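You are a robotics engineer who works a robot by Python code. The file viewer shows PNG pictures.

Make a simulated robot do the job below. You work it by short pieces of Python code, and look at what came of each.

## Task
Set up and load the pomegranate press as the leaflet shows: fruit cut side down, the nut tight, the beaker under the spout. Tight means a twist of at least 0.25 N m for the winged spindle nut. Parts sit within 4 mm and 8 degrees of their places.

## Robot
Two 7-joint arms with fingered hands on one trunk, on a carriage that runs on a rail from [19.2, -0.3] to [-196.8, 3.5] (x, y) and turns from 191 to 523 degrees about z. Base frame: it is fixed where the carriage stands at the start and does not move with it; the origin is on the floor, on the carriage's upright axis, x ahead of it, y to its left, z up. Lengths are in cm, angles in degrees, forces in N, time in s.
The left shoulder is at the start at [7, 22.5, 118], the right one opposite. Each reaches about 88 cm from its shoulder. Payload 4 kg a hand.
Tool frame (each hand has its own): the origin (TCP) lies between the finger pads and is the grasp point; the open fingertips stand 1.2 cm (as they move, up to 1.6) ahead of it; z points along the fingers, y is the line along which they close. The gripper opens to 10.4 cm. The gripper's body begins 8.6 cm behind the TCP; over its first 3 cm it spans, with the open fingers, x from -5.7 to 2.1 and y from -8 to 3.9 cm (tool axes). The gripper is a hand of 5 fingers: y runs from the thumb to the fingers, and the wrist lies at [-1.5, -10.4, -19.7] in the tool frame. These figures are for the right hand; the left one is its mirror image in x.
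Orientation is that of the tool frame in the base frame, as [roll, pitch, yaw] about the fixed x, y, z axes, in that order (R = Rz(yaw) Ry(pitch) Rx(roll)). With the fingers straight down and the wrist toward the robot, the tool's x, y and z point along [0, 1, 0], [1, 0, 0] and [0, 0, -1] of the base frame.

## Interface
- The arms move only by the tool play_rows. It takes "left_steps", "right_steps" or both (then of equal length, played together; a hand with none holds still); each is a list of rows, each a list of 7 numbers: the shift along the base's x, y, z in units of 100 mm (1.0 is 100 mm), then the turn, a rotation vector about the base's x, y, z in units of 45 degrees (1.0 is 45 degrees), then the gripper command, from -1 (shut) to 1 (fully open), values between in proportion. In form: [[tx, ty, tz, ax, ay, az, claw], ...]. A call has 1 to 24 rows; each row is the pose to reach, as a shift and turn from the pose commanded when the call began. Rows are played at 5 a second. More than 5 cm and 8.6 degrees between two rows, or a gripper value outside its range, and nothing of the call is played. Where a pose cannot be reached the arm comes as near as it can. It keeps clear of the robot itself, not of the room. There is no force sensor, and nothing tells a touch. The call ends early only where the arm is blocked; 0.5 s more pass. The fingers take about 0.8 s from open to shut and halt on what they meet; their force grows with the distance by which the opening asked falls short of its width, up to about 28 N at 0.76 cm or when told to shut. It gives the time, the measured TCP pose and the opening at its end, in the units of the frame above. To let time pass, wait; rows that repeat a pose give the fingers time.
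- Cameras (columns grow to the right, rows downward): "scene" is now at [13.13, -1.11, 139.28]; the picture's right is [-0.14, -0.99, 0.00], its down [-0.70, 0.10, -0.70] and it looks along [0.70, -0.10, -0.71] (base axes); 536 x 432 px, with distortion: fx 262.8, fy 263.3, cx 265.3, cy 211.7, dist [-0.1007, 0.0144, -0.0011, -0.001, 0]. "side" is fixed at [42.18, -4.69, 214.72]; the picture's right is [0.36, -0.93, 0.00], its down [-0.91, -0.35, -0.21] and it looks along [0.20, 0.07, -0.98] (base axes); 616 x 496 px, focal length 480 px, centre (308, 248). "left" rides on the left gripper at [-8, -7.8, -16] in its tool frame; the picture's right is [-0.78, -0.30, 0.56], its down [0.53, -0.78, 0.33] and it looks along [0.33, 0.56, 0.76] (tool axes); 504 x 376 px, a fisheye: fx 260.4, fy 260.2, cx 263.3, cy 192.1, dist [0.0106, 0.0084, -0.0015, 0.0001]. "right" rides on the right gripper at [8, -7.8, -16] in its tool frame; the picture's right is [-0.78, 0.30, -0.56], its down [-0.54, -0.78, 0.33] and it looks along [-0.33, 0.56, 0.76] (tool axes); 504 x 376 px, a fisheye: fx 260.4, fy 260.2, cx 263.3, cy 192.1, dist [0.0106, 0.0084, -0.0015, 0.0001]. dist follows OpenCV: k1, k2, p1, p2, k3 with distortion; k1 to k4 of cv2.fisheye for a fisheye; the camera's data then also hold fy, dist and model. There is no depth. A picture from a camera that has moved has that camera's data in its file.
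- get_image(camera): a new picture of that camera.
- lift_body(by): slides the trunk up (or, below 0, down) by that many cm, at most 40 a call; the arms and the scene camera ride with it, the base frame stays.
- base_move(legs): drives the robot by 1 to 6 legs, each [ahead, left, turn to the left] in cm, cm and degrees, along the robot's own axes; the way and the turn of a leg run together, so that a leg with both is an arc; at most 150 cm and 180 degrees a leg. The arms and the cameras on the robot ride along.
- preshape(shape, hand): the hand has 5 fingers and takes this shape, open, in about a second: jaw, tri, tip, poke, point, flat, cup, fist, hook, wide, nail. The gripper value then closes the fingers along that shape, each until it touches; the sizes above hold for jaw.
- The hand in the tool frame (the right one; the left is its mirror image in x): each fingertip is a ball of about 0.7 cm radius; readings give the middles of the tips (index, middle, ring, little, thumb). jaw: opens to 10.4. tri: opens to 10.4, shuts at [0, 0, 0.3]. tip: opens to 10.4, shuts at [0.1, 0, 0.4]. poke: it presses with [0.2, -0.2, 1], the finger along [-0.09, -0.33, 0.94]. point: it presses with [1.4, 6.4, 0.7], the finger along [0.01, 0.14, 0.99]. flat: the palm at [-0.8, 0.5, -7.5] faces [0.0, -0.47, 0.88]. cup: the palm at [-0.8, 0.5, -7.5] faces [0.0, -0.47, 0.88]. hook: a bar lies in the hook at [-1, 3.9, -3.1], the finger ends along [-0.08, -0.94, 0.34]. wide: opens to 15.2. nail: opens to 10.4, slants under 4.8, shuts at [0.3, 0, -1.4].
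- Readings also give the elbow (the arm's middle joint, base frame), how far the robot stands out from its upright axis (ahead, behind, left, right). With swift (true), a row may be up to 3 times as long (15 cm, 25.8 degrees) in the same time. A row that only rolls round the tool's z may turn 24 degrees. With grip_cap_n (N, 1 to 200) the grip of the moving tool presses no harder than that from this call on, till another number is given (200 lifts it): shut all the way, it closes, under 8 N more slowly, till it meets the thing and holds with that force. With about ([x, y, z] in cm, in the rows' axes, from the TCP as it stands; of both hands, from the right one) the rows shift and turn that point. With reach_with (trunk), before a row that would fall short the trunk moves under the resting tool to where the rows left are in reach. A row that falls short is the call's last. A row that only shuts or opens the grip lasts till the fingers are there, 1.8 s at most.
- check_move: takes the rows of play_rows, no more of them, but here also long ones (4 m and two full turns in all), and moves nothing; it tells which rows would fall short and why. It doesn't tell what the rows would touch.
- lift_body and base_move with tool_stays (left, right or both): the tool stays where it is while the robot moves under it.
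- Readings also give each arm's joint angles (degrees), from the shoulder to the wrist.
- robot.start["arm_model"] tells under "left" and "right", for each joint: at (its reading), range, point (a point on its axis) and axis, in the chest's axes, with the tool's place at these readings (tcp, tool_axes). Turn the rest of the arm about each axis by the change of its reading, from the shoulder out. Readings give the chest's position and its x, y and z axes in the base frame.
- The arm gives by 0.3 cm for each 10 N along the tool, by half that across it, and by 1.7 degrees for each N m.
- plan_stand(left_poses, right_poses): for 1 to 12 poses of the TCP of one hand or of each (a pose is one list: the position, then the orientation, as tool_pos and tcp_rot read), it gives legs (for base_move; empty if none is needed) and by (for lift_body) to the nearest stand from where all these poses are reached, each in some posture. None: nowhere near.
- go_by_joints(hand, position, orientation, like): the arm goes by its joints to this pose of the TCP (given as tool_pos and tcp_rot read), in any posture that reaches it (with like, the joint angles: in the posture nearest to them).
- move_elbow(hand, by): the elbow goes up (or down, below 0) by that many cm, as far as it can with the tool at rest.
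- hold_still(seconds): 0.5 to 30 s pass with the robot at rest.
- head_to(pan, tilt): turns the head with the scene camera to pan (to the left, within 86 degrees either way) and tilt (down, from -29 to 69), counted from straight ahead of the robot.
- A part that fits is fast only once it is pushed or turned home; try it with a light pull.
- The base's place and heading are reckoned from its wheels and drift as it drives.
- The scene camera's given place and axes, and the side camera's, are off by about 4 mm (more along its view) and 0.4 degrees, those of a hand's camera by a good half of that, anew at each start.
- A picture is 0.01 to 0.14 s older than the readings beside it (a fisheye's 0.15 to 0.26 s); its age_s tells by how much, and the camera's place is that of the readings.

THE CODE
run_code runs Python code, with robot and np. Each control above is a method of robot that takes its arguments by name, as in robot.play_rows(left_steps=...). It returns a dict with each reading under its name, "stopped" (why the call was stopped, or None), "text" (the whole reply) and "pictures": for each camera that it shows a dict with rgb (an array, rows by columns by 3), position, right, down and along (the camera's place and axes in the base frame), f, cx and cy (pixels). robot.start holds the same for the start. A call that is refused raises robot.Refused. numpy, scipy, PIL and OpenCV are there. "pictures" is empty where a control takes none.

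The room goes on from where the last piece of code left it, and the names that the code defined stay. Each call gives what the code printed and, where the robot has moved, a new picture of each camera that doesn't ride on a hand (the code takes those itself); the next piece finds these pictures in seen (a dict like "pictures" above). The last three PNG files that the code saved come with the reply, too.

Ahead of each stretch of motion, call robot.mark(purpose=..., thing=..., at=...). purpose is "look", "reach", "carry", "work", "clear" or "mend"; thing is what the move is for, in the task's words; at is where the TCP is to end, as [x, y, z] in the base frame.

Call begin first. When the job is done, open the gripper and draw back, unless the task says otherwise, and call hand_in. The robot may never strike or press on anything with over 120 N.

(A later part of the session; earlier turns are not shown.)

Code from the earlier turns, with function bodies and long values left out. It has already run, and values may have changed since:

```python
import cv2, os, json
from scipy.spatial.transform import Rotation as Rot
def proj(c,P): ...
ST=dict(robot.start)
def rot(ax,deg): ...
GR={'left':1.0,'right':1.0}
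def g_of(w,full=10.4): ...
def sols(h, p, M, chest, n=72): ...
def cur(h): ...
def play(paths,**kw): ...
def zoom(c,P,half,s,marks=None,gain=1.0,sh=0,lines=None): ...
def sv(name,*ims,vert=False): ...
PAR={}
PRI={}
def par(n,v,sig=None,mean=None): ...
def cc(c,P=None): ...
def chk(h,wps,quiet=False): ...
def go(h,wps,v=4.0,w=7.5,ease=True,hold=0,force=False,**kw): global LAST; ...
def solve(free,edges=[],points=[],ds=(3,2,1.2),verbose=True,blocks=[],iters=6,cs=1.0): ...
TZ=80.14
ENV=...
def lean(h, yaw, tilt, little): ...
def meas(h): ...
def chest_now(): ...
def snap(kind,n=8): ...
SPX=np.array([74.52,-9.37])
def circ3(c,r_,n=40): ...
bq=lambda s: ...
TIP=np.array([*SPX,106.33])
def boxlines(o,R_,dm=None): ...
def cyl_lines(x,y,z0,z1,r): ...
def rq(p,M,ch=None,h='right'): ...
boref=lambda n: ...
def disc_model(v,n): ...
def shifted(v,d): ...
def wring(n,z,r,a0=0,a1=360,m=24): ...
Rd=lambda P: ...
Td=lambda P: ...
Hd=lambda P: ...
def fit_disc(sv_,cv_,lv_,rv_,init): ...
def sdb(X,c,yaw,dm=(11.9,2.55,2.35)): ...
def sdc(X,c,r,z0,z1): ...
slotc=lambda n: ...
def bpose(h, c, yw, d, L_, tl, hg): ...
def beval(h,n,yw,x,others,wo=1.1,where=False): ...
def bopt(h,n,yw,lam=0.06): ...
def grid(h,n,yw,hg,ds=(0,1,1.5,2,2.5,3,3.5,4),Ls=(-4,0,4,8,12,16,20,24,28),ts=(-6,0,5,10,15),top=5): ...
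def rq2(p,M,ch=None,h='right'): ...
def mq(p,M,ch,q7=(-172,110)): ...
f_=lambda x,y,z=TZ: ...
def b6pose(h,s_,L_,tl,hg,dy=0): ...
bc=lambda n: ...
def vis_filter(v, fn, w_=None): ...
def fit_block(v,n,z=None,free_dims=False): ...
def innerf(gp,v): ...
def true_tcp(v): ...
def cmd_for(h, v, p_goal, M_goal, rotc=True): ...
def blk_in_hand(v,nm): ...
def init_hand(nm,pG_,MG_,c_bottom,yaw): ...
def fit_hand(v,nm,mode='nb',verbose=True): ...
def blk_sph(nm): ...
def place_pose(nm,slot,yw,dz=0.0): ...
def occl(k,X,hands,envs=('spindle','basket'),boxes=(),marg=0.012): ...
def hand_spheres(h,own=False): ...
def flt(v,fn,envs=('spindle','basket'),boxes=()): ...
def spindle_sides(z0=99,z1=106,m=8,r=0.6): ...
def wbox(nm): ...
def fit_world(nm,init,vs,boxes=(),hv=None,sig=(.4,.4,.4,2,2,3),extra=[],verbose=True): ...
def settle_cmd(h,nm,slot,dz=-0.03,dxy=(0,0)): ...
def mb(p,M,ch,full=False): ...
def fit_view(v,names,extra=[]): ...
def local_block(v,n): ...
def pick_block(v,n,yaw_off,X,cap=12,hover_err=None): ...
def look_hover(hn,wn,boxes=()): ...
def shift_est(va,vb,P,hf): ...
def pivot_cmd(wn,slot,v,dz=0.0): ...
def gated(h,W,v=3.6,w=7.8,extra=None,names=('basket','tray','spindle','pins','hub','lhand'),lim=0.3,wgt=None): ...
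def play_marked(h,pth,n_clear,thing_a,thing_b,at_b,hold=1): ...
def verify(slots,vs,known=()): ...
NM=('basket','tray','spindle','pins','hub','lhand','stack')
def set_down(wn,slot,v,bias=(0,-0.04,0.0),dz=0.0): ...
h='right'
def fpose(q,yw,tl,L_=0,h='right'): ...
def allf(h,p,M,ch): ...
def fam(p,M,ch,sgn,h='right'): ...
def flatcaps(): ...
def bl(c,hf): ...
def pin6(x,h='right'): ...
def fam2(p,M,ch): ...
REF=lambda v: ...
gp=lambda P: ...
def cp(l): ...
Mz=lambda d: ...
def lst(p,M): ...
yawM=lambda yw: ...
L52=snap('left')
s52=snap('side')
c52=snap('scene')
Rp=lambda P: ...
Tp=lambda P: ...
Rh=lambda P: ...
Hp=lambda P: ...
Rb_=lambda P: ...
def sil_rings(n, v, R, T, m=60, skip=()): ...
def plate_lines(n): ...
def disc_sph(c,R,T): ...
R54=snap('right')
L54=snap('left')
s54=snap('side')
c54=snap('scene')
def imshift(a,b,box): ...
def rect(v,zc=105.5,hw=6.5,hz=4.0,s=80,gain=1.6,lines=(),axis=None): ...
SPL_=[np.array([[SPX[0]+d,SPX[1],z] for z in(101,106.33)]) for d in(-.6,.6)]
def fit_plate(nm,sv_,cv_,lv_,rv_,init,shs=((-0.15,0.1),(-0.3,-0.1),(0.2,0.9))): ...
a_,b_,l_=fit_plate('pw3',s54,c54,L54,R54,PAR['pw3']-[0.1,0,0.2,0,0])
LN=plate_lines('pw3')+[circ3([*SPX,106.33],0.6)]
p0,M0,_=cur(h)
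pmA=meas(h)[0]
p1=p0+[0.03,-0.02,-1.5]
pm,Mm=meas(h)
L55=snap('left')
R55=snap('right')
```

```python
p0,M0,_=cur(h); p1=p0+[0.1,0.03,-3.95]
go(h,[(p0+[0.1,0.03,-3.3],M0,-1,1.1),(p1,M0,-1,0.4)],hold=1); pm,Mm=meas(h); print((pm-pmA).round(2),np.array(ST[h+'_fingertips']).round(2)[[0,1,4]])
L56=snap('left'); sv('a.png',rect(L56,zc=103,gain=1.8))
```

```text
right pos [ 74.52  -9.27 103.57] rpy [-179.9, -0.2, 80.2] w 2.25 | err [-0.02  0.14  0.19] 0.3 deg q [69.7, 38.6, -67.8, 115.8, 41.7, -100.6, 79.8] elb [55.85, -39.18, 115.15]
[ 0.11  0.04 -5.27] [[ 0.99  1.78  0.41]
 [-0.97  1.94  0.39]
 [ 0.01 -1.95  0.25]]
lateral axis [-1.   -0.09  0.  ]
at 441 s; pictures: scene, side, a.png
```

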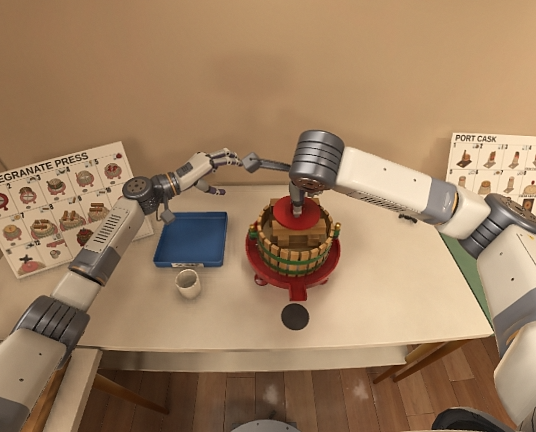

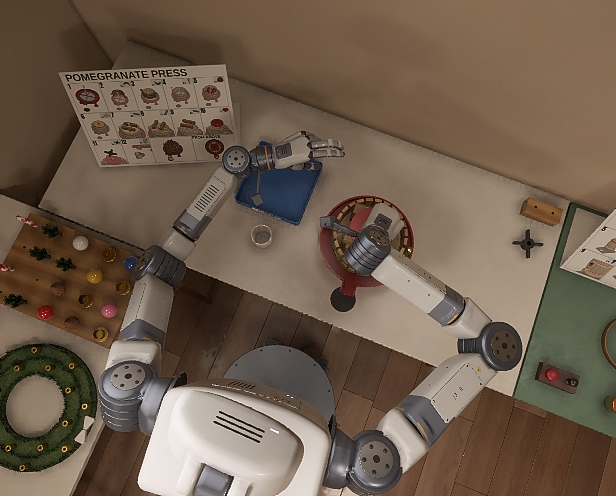

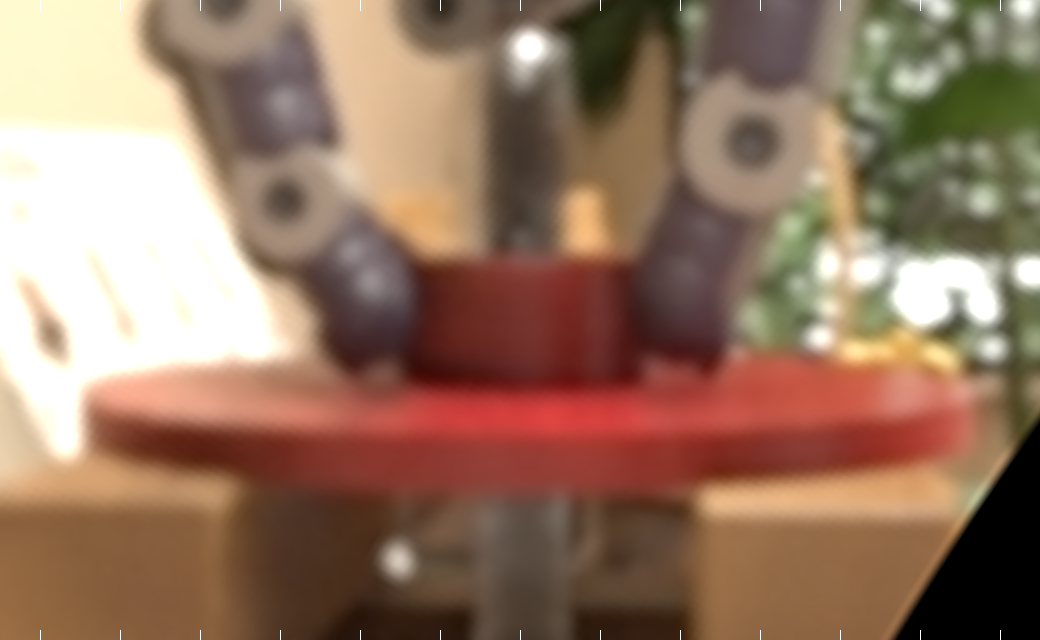

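```python
par('ng',[1.5,2.8,4.1,1.4,0.3,0.6],[.2,.4,.3,.4,.1,.1])  # hub R, height, wing R, wing height, wing half thickness, bore R
def nutR(P,n): return Rot.from_rotvec(np.radians([P[n][3],P[n][4],0])).as_matrix()@rot('z',P[n][5])
def nut_sdf(X,P,n):
    Rh_,H_,Rw,Hw,tw,rb=P['ng']; Y=(X-P[n][:3])@nutR(P,n); r=np.hypot(Y[:,0],Y[:,1])
    q=np.c_[r-Rh_,np.abs(Y[:,2]-H_/2)-H_/2]; d=np.linalg.norm(np.maximum(q,0),axis=1)+np.minimum(q.max(1),0)
    for hf in([Rw,tw,Hw/2],[tw,Rw,Hw/2]):
        q=np.abs(Y-[0,0,H_-Hw/2])-np.array(hf)+0.15; d=np.minimum(d,np.linalg.norm(np.maximum(q,0),axis=1)+np.minimum(q.max(1),0)-0.15)
    return d
def nut_pts(g):
    Rh_,H_,Rw,Hw,tw,rb=g; X=[];T_=[];N=[]
    for t in np.radians(np.arange(0,360,12)):
        e_=np.array([np.cos(t),np.sin(t),0]); tt=np.array([-e_[1],e_[0],0])
        for z,s_ in((0,-1),(H_,1)): X.append(Rh_*e_+[0,0,z]); T_.append(tt); N.append(e_+[0,0,s_])
    for t in np.radians([0,90,180,270]):
        e_=np.array([np.cos(t),np.sin(t),0]); tt=np.array([-e_[1],e_[0],0]); c_=0.05
        for s1 in(-1,1):
            for z,s_ in((H_-Hw+c_,-1),(H_-c_,1)):
                for f_ in np.linspace(0.2,0.85,5): X.append((Rh_+(Rw-Rh_)*f_)*e_+s1*(tw-c_)*tt+[0,0,z]); T_.append(e_); N.append(s1*tt+[0,0,s_])
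            for f_ in(0.3,0.5,0.7): X.append((Rw-c_)*e_+s1*(tw-c_)*tt+[0,0,H_-Hw*f_]); T_.append(np.array([0,0,1.])); N.append(e_+s1*tt)
        for z,s_ in((H_-Hw+c_,-1),(H_-c_,1)): X.append((Rw-c_)*e_+[0,0,z]); T_.append(tt); N.append(e_+[0,0,s_])
    return np.array(X),np.array(T_),np.array(N)
def nutsil(n,v,extra_occ=None):
    k=cc(v); X,T_,N=nut_pts(PAR['ng']); R_=nutR(PAR,n); Xw=X@R_.T+PAR[n][:3]; d=Xw-k['position']; d/=np.linalg.norm(d,axis=1)[:,None]
    o=np.cross(T_@R_.T,d); o/=np.linalg.norm(o,axis=1)[:,None]+1e-9; o*=np.sign((o*(N@R_.T)).sum(1))[:,None]
    ts=np.linspace(-7,7,71); ok=np.array([nut_sdf(x+0.22*o_+ts[:,None]*d_,PAR,n).min()>0.12 for x,o_,d_ in zip(Xw,o,d)])&(np.abs(((T_@R_.T)*d).sum(1))<0.9)
    if extra_occ is not None: ok&=extra_occ(Xw)
    def fn(P,k_):
        X,T_,_=nut_pts(P['ng']); R2=nutR(P,n); Y=(X@R2.T+P[n][:3])[ok]; return Y,Y+.1*o[ok],Y+.1*(T_@R2.T)[ok]
    return fn
def nut_lines(n):
    Rh_,H_,Rw,Hw,tw,rb=PAR['ng']; R_=nutR(PAR,n); o=PAR[n][:3]; L_=[circ3([0,0,z],r) for z,r in((0,Rh_),(H_,Rh_),(H_,rb))]
    for a in(0,90,180,270):
        for s1 in(-1,1): L_.append(np.array([[Rh_,s1*tw,H_],[Rw,s1*tw,H_],[Rw,s1*tw,H_-Hw],[Rh_,s1*tw,H_-Hw]])@rot('z',a).T)
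    return [l@R_.T+o for l in L_]
par('nw',[91.8,-52.7,TZ,0,0,20],[.5,.5,.02,.05,.05,8])
Hn=lambda P:P['ng'][1]; Bn=lambda P:P['ng'][5]
for ds in[(4,3),(2.5,2),(1.5,1.2)]:
    solve(['nw','ng'],[(R52,nutsil('nw',R52),'dark'),(R52,wring('nw',Hn,Bn,m=16),'dark')],ds=ds,verbose=ds[0]<2)
sv('a.png',zoom(cc(R52),(256,117),(38,36),12,gain=2.5,lines=nut_lines('nw')))
sv('b.png',zoom(cc(s52),[91.9,-52.7,82],24,12,gain=2.2,lines=nut_lines('nw')),zoom(cc(c52),[91.9,-52.7,82],18,16,gain=2.0,lines=nut_lines('nw')))
```

```text
nw [ 91.93 -52.89  80.14   0.     0.    16.31] +- [0.07 0.03 0.02 0.05 0.05 0.25]
ng [1.55 2.17 4.13 1.56 0.3  0.58] +- [0.05 0.07 0.03 0.05 0.02 0.02]
edges Ri318:70/0.07 Ri318:16/0.18
zoom origin (218, 81) s 12
zoom origin (503, 219) s 12
zoom origin (391, 195) s 16
at 441 s; pictures: a.png, b.png
```

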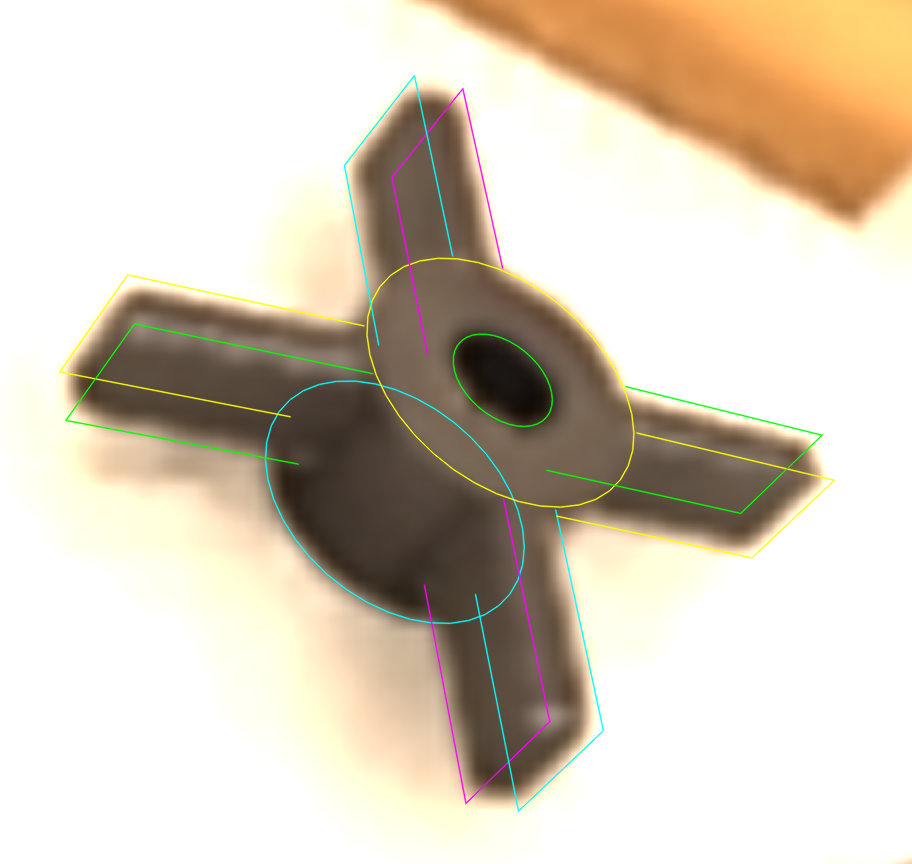

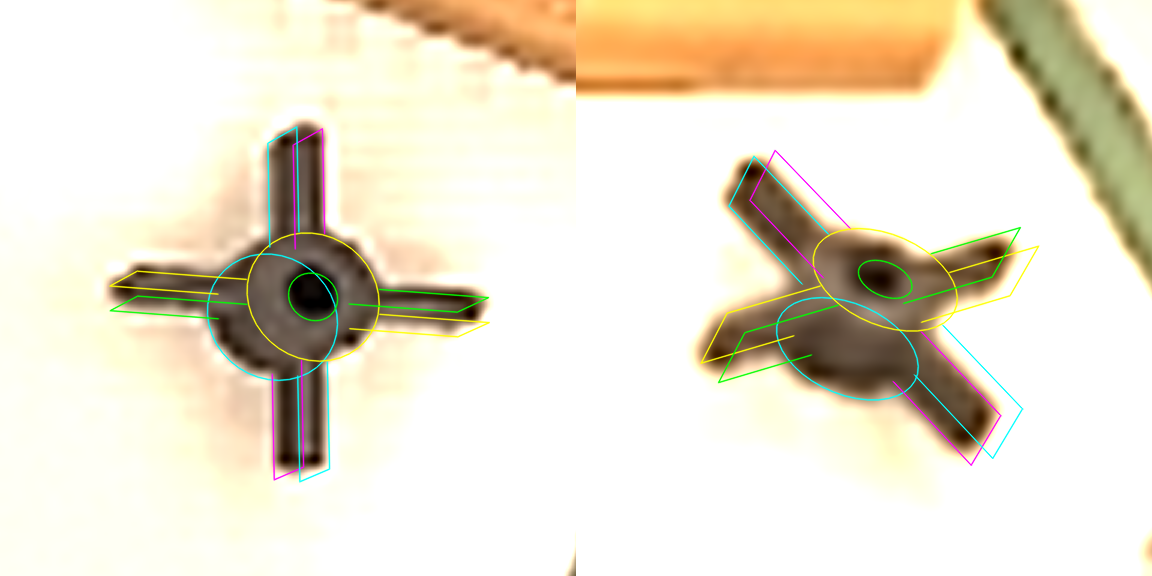

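```python
ENV['plate']=lambda X:np.minimum(sdc(X,SPX,5.5,101.5,102.15),sdc(X,SPX,1.62,101.5,103.7))
ENV['nut']=lambda X:nut_sdf(X,PAR,'nw')
ch=chest_now()
for yw in(120,90,60,30,0,-30,-60,-90,-120):
    p=np.array([*SPX,108.0]); M=lean(h,yw,0,0)
    s=[y for y in sols('right',p,M,ch,72) if y[1][2]<-30 and y[1][0]<150 and y[2][1]<-15 and y[2][2]>108 and y[1][5]<0]
    print(yw,bq(s))
MN=lean(h,-28.5,0,0); pN=np.array([91.93,-52.8,TZ+1.35])-MN@np.array([0,0.0,0.37])
print(fam(pN,MN,ch,-1))
p0,M0,_=cur(h)
W=[(p0+[0,0,1.8],M0,g_of(4.3),1.8),(p0+[0.6,-5,3.4],M0,g_of(4.3),3.0),(np.array([80.,-24,103.5]),lean(h,-15,0,0),g_of(4.6)),(np.array([88,-44,90.]),lean(h,-25,0,0),g_of(5.6)),(pN+[0,0,3.8],MN,g_of(5.6),3.0)]
GR0=GR[h]; GR[h]=g_of(4.3)
try: pth=gated(h,W,4.0,7.5,None,NM+('plate','nut','table','holder'),lim=0.0)
finally: GR[h]=GR0
```

```text
120 (32, [94, 39, -91, 78, 129, -83, -76], [57, -39, 126])
90 (47, [90, 47, -85, 92, 115, -67, -43], [54, -43, 125])
60 (38, [108, 51, -107, 105, 102, -47, -3], [52, -45, 131])
30 (29, [112, 49, -111, 114, 75, -53, 48], [52, -44, 133])
0 (27, [118, 40, -117, 116, 67, -68, 88], [54, -40, 136])
-30 (28, [116, 31, -115, 111, 73, -86, 115], [56, -35, 137])
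-60 (22, [122, 18, -125, 100, 92, -91, 137], [57, -28, 141])
-90 (15, [120, 12, -127, 86, 108, -99, 155], [58, -24, 140])
-120 (4, [122, 3, -141, 72, 133, -99, 168], [57, -20, 141])
(27, [74, 43, -120, 29, 100, -27, 32], [55, -41, 116])
17 rows {'spindle': 1.47, 'stack': 1.27, 'plate': 0.6, 'nut': 2.73}
at 441 s; pictures: scene, side
```

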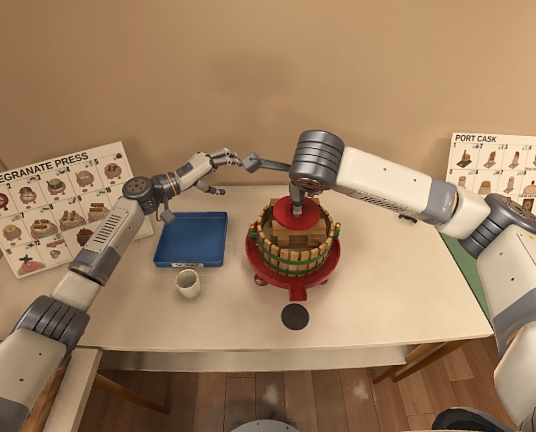

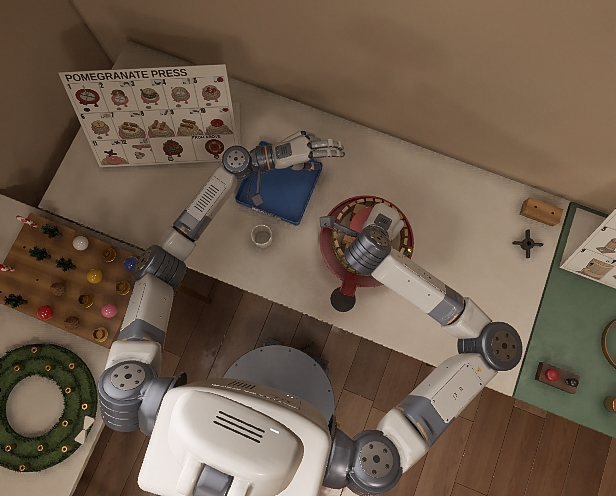

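```python
robot.mark(purpose='clear',thing='red plate',at=(p0+[0,0,1.8]).round(1).tolist())
play({h:[(p0,M0,g_of(4.3))]*2})
pth=gated(h,W,4.0,7.5,None,NM+('plate','nut','table','holder'),lim=0.3); assert chk(h,pth,True)
play_marked(h,pth,3,'red plate','winged nut',pN)
R57=snap('right'); L57=snap('left'); s57=snap('side'); c57=snap('scene')
par('v_'+R57['name'],np.zeros(6),[.05]*6); par('nw2',PAR['nw'].copy(),[.5,.5,.05,.05,.05,5]); PRI['ng']=(PAR['ng'].copy(),np.array([.1,.1,.1,.1,.05,.05]))
hs=[hand_spheres('right',True)]; occ=lambda v:(lambda X:occl(cc(v),X,[hand_spheres(h_,v['kind']==h_) for h_ in('left','right')],(),()))
for ds in[(4,3),(2.5,2),(1.5,1.2)]: solve(['nw2','ng'],[(R57,nutsil('nw2',R57,occ(R57)),'dark'),(R57,wring('nw2',Hn,Bn,m=16),'dark')],ds=ds,verbose=ds[0]<2)
sv('a.png',zoom(cc(R57),PAR['nw2'][:3]+[0,0,1.5],(70,70),7,gain=1.8,lines=nut_lines('nw2')))
par('pw4',[*SPX,101.6,0,0],[.3,.3,.3,2,2])
solve(['pw4'],[(s57,wring('pw4',Tp,Rp,m=48),'red'),(s57,wring('pw4',Hp,Rh,m=24),'red'),(c57,wring('pw4',Tp,Rp,-85,85,30),'red'),(c57,wring('pw4',0,Rp,105,255,30),'red')],ds=(3,2,1.2)); print(PAR['pw4'][:2]-SPX)
sv('b.png',*[zoom(cc(v),[*SPX,100],38,7.5,gain=1.25,lines=plate_lines('pw4')[1:3]+boxlines(*wbox('s3Nb')(PAR))+boxlines(*wbox('s3F')(PAR))) for v in(s57,c57)])
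sv('c.png',rect(L57,zc=104,gain=1.6))
```

```text
right pos [ 74.35  -9.32 103.39] rpy [-179.9, -0.1, 80.2] w 3.95 | err [-0.19  0.09  0.01] 0.2 deg q [69.5, 38.6, -68.0, 115.8, 41.6, -100.5, 79.8] elb [55.91, -38.68, 115.18]
17 rows {'spindle': 1.47, 'stack': 1.27, 'plate': 0.6, 'nut': 2.73}
right pos [ 74.8  -13.52 106.57] rpy [-179.8, -0.2, 80.2] w 4.23 | err [-0.24 -0.09  0.14] 0.4 deg q [71.9, 45.1, -64.6, 117.7, 46.9, -99.8, 75.7] elb [54.0, -42.51, 117.39]
right pos [ 91.94 -52.7   85.66] rpy [-179.6, -0.3, 61.5] w 5.56 | err [ 0.01  0.1  -0.  ] 0.5 deg q [59.9, 47.2, -61.6, 37.6, 55.7, -44.1, 30.6] elb [51.63, -43.85, 112.66]
nw2 [ 91.98 -52.91  80.14  -0.     0.    15.86] +- [0.01 0.04 0.05 0.05 0.05 0.15]
ng [1.57 2.13 4.12 1.43 0.41 0.62] +- [0.02 0.07 0.03 0.05 0.01 0.01]
edges Ri331:77/0.19 Ri331:16/0.07
zoom origin (164, 175) s 7
pw4 [ 74.51  -9.31 102.     0.81   1.  ] +- [0.05 0.02 0.06 0.6  0.42]
edges Si333:48/0.17 Si333:3/0.22 Sc334:30/0.20 Sc334:30/0.30
[-0.01  0.06]
zoom origin (333, 193) s 7.5
zoom origin (258, 179) s 7.5
lateral axis [-1.   -0.09  0.  ]
at 448 s; pictures: scene, side, a.png, b.png, c.png
```

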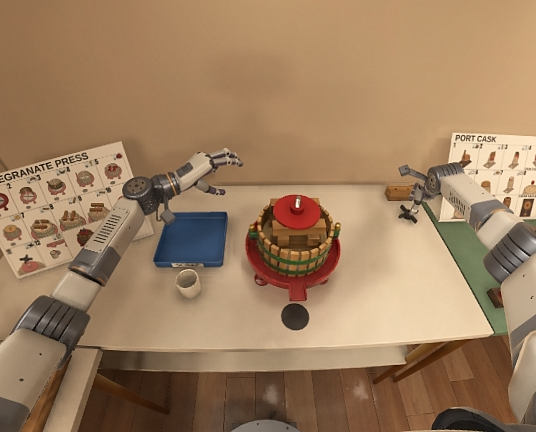

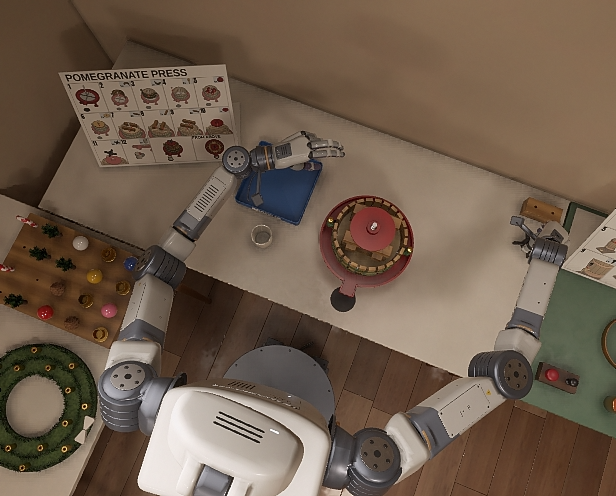

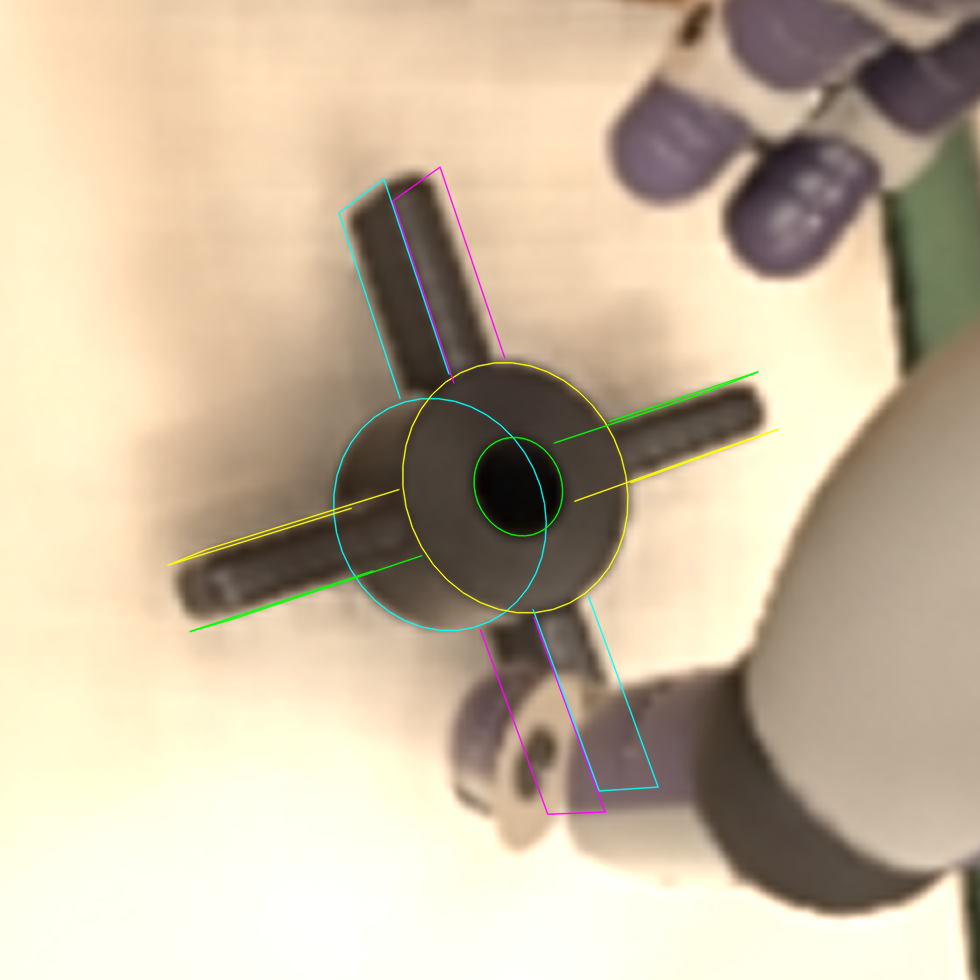

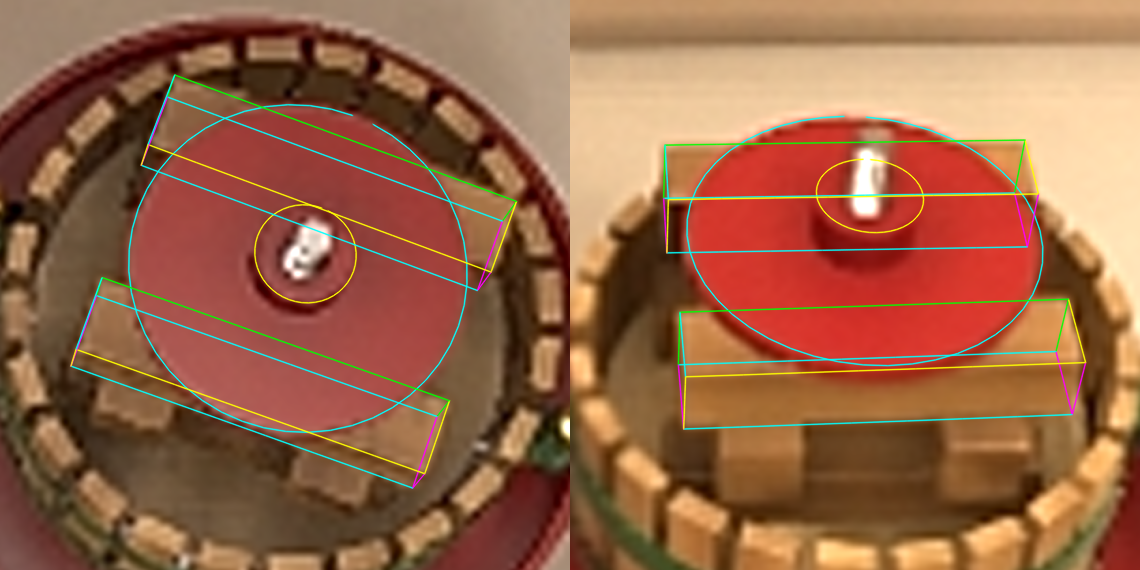

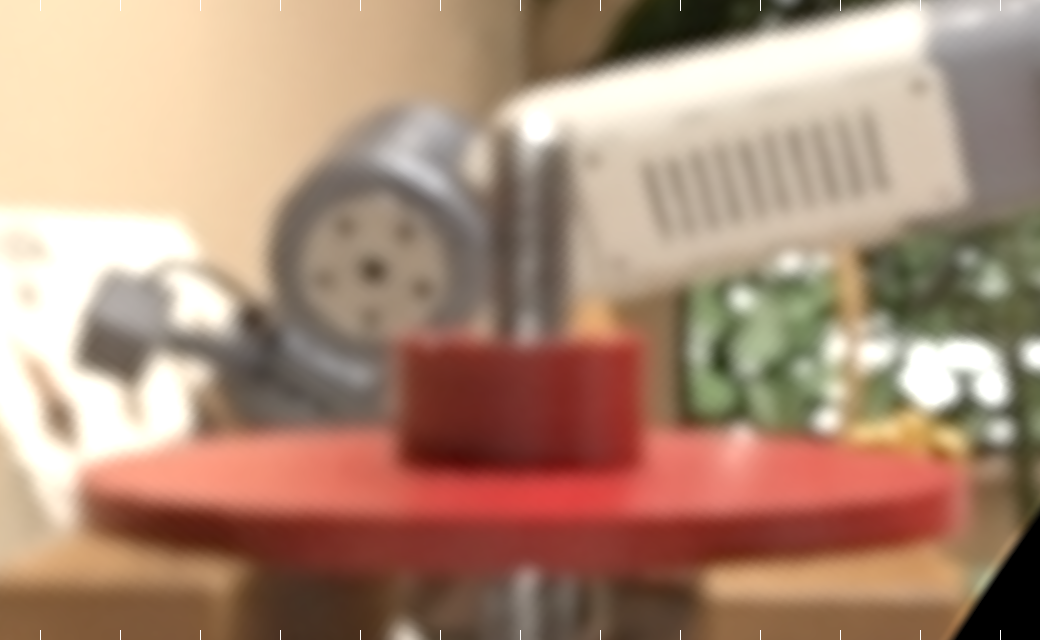

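```python
PAR['ng'][4]=0.34
MN=lean(h,PAR['nw2'][5]-45,0,0); pN=np.array([*PAR['nw2'][:2],TZ+1.3])-MN@np.array([0,0.0,0.37])
pm,Mm=meas(h); e_=(pm-cur(h)[0])*0.5; pc=pN-e_
robot.mark(purpose='reach',thing='winged nut',at=pN.round(1).tolist())
go(h,[(pc+[0,0,1.5],MN,g_of(5.2),1.8),(pc,MN,g_of(4.6),1.0)],hold=0)
play({h:[(pc,MN,-1)]},grip_cap_n=14); print(np.array(ST[h+'_fingertips']).round(2)[[0,1,4]])
R58=snap('right'); v=R58; par('v_'+v['name'],np.zeros(6),[.05]*6); par('nw3',PAR['nw2'].copy(),[.3,.3,.15,2,2,5])
for ds in[(3,2),(1.5,1.2)]: solve(['nw3'],[(v,nutsil('nw3',v,occ(v)),'dark'),(v,wring('nw3',Hn,Bn,m=16),'dark')],ds=ds,verbose=ds[0]<2)
pm,Mm=meas(h); NH=Mm.T@(PAR['nw3'][:3]-pm); print('in hand',NH.round(2))
sv('a.png',zoom(cc(v),(258,236),(70,70),7,gain=1.8,lines=nut_lines('nw3')))
```

```text
right pos [ 91.88 -53.    81.69] rpy [-179.7, -0.3, 61.1] w 4.62 | err [-0.09 -0.04 -0.12] 0.5 deg q [58.4, 42.2, -60.5, 28.3, 56.8, -38.9, 26.8] elb [52.67, -41.38, 111.13]
right pos [ 91.87 -53.04  81.68] rpy [-179.5, -0.3, 61.0] w 3.0 | err [-0.1  -0.08 -0.13] 0.6 deg q [58.4, 42.3, -60.6, 28.4, 56.7, -38.9, 26.9] elb [52.67, -41.38, 111.13]
[[ 0.79  2.09  0.42]
 [-0.82  2.08  0.42]
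 [ 0.07 -2.1   0.34]]
nw3 [ 91.72 -52.82  80.24   0.06   1.84  16.1 ] +- [0.03 0.05 0.08 0.88 0.57 0.33]
edges Ri335:28/0.14 Ri335:16/0.17
in hand [ 0.11 -0.22  1.44]
zoom origin (188, 166) s 7
at 450 s; pictures: scene, side, a.png
```

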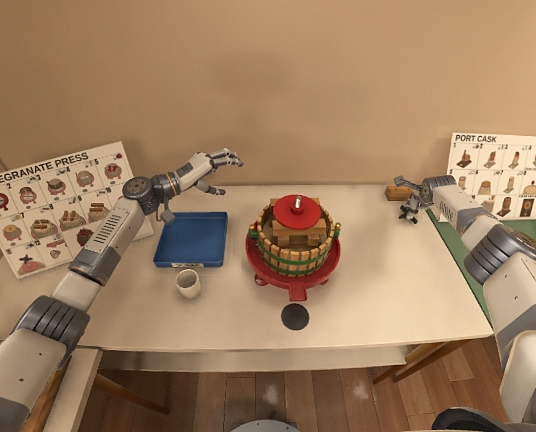

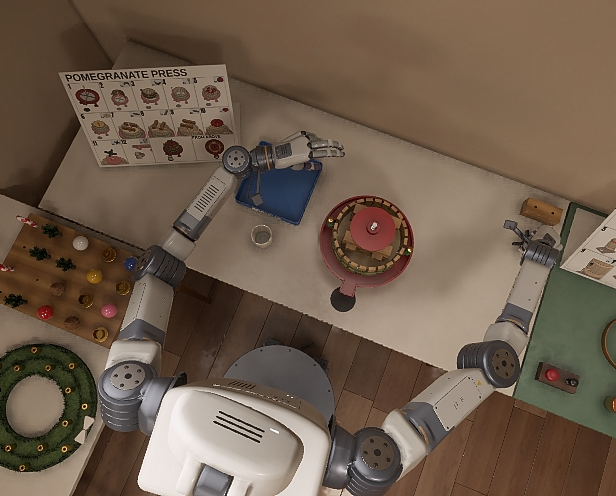

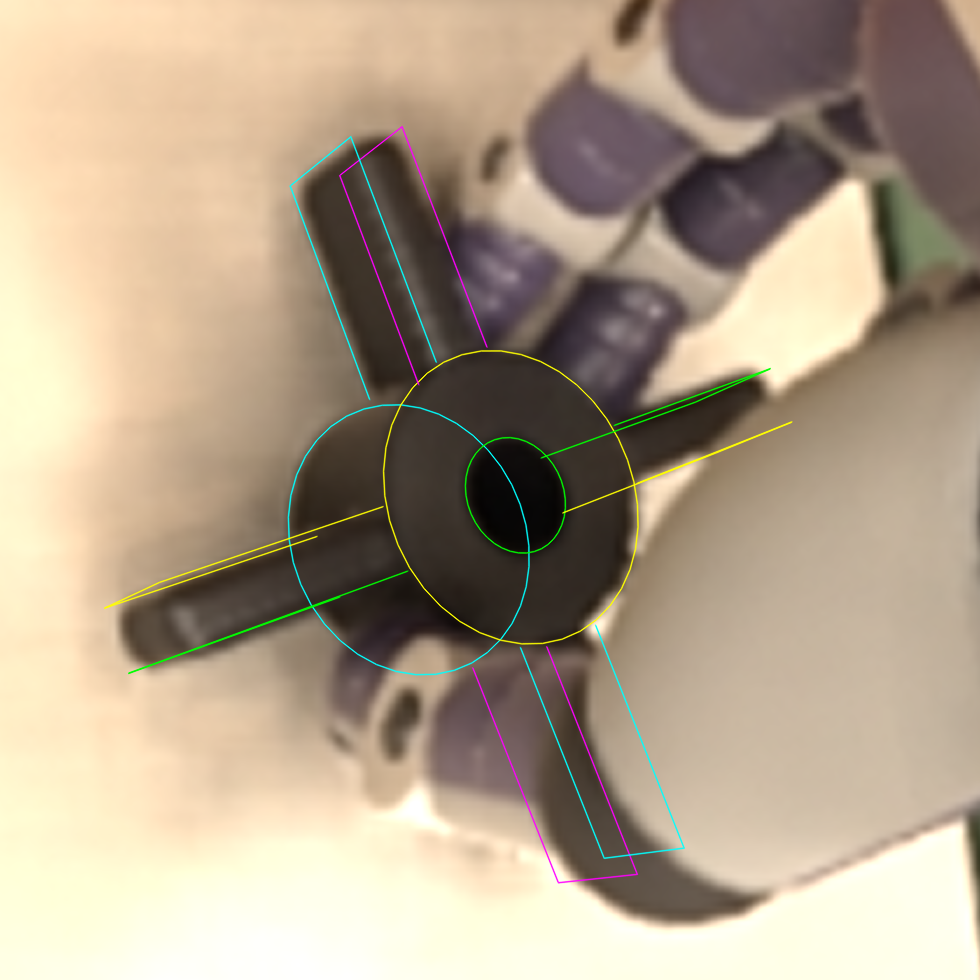

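```python
NH=np.array([0.03,-0.1,1.5]); p0,M0,_=cur(h)
SNT=np.r_[disc_sph(NH,1.6,0.6),disc_sph(NH-[0,0,0.7],4.15,1.4)]
MT=lean(h,90,0,0); pT=np.array([*SPX,106.45+0.7])-MT@NH
W=[(p0+[-0.3,0.3,3],M0,-1,2.2),(np.array([85,-38,93.]),lean(h,5,0,0),-1),(np.array([79,-24,105.5]),lean(h,50,0,0),-1),(pT+[1,-5,1.4],lean(h,80,0,0),-1,3.0),(pT,MT,-1,1.8)]
pth=gated(h,W,3.6,7.9,SNT,NM+('plate',),lim=0.4,wgt=3.0); assert chk(h,pth[:24],True)
robot.mark(purpose='carry',thing='winged nut',at=(pT-[0,0,1]).round(1).tolist())
play({h:pth+[pth[-1]]}); print(np.array(ST[h+'_fingertips']).round(2)[[0,1,4]])
R59=snap('right'); L59=snap('left'); s59=snap('side'); c59=snap('scene')
pm,Mm=meas(h); par('nw4',[*(pm+Mm@NH),0,0,45],[.5,.5,.4,3,3,5]); LN=nut_lines('nw4')+[circ3([*SPX,106.33],0.6)]
sv('a.png',zoom(cc(R59),(245,240),(100,100),5,gain=1.5,lines=LN))
sv('b.png',rect(L59,zc=106.5,gain=2.2))
sv('c.png',*[zoom(cc(v),[*SPX,106],26,12,gain=1.5) for v in(s59,c59)])
```

```text
20 rows {'spindle': 1.71, 'load-spindle': 0.82}
right pos [ 74.71  -9.32 108.69] rpy [179.9, -0.1, -179.9] w 2.63 | err [ 0.16 -0.05  0.04] 0.2 deg q [75.1, 43.4, -60.4, 91.9, 102.8, -80.3, -38.5] elb [54.9, -41.85, 118.5]
[[ 0.74  2.04  0.38]
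 [-0.96  2.04  0.38]
 [ 0.06 -1.98  0.36]]
zoom origin (145, 140) s 5
lateral axis [-1.   -0.09  0.  ]
zoom origin (348, 198) s 12
zoom origin (272, 171) s 12
at 455 s; pictures: scene, side, a.png, b.png, c.png
```

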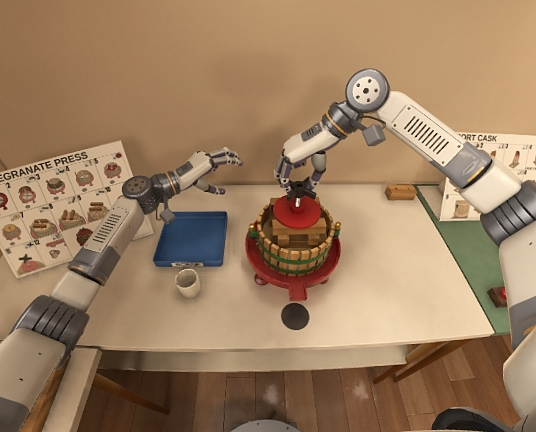

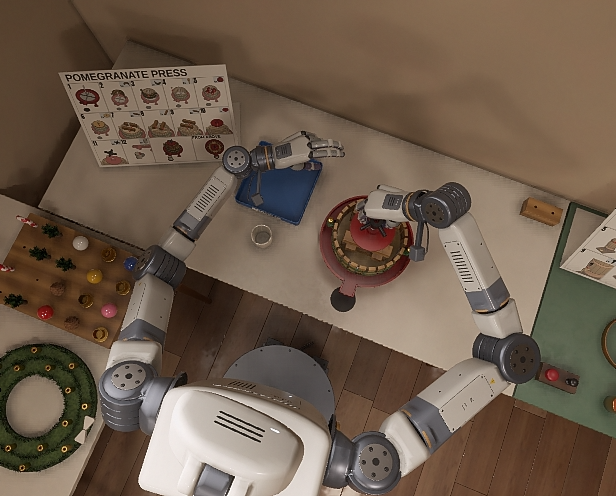

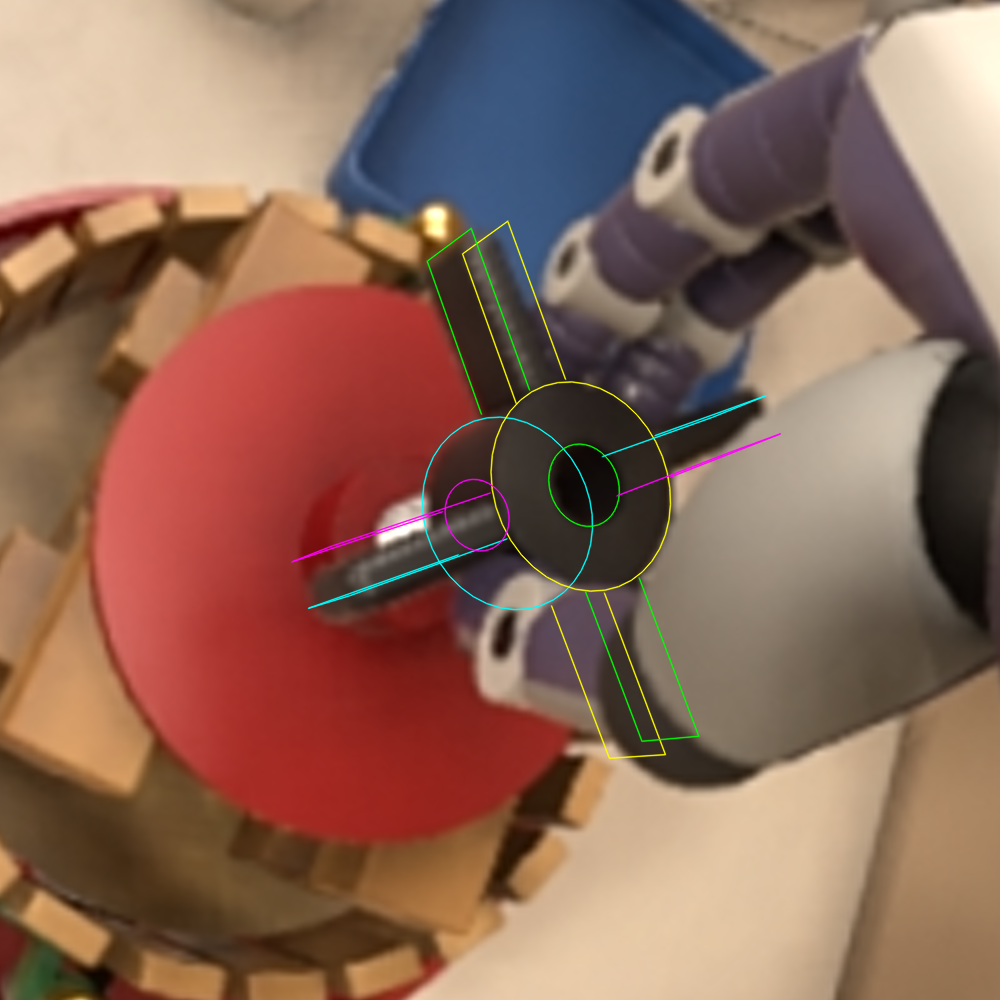

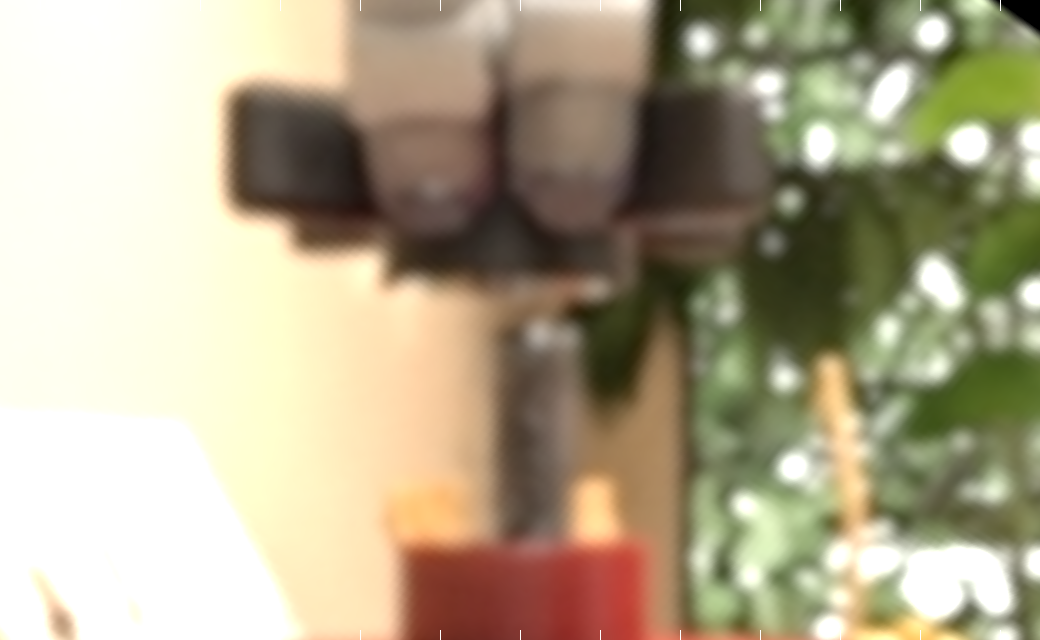

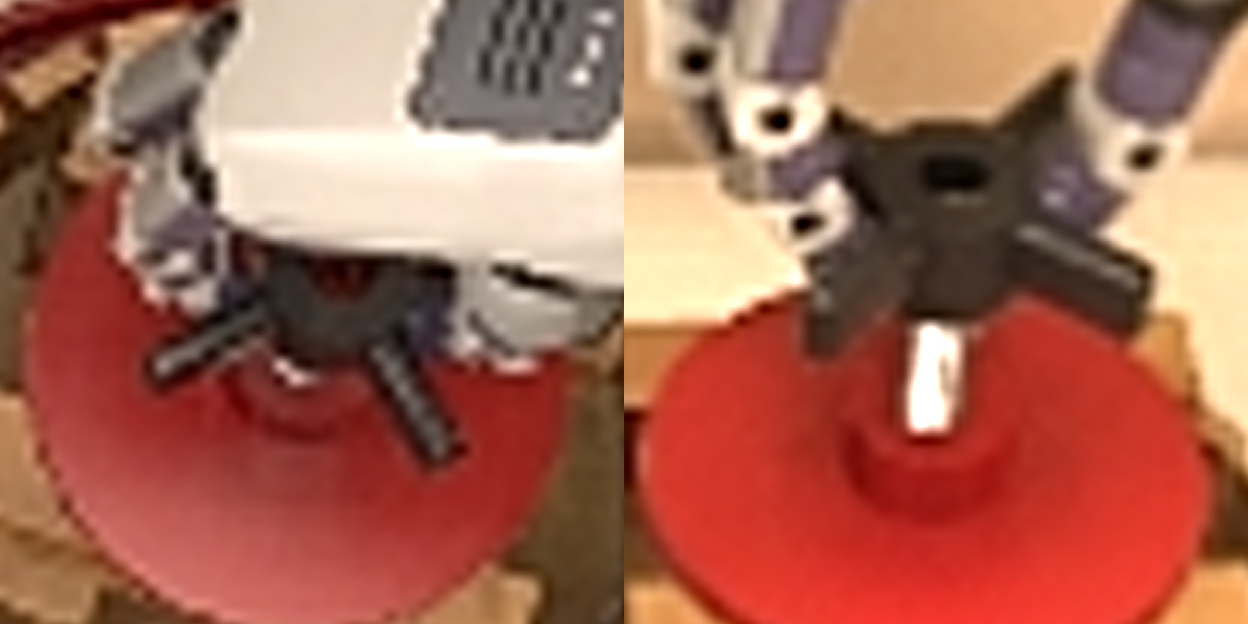

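```python
def left_shift(v,cx_px,top_px,zc=106.5):
    # shift so that the model spindle tip lands where the rectified picture shows it
    k=cc(v); w_=np.array([*(SPX-k['position'][:2]),0]); w_/=np.linalg.norm(w_); e_=np.array([w_[1],-w_[0],0])
    X=np.array([*SPX,zc+4-top_px/80])+(cx_px/80-6.5)*e_; return shifted(v,(proj(k,X)-proj(k,[*SPX,106.4]))[0])
def fit_nut(nm,sv_,cv_,l_,rv_,init,show_=True):
    par(nm,init,[.6,.6,.4,4,4,8]); a_,b_=shifted(sv_,(-0.15,0.1)),shifted(cv_,(-0.3,-0.1)); par('v_'+rv_['name'],np.zeros(6),[.25]*3+[.3]*3)
    for ds in[(3,2),(1.5,1.2)]:
        E=[(v,nutsil(nm,v,occ(v)),'dark') for v in(a_,b_,l_,rv_)]+[(rv_,wring(nm,Hn,Bn,m=16),'dark'),(b_,wring(nm,Hn,Bn,m=12),'dark')]
        E+=[(rv_,flt(rv_,wring('pw4',Tp,Rp,m=48),envs=()),'red')]
        E=[e_ for e_ in E if len(e_[1](PAR,cc(e_[0]))[0])>0]
        solve([nm,'v_'+rv_['name']],E,ds=ds,verbose=ds[0]<2)
    print('offset from tip',(PAR[nm][:3]-TIP).round(2),PAR[nm][3:].round(1)); LN=nut_lines(nm)+[circ3([*SPX,106.33],0.6)]
    if show_:
        sv('a.png',zoom(cc(rv_),(245,240),(100,100),5,gain=1.5,lines=LN+plate_lines('pw4')[1:3])); sv('b.png',rect(l_,zc=106.5,gain=2.2,lines=LN+SPL_))
        sv('c.png',*[zoom(cc(v),[*SPX,106],26,12,gain=1.5,lines=LN) for v in(a_,b_)])
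fit_nut('nw4',s59,c59,left_shift(L59,535,316),R59,[74.85,-9.4,106.9,0,0,45])
```

```text
nw4 [ 74.78  -9.22 106.95  -1.32   4.2   48.6 ] +- [0.02 0.03 0.01 0.32 0.34 0.34]
edges Si338:23/0.30 Sc339:43/0.33 Le337:32/0.45 Ri336:26/0.39 Ri336:16/0.55 Sc339:12/0.43 Ri336:32/0.24
offset from tip [0.26 0.15 0.62] [-1.3  4.2 48.6]
zoom origin (145, 140) s 5
lateral axis [-1.   -0.09  0.  ]
zoom origin (348, 198) s 12
zoom origin (272, 171) s 12
at 455 s; pictures: a.png, b.png, c.png
```

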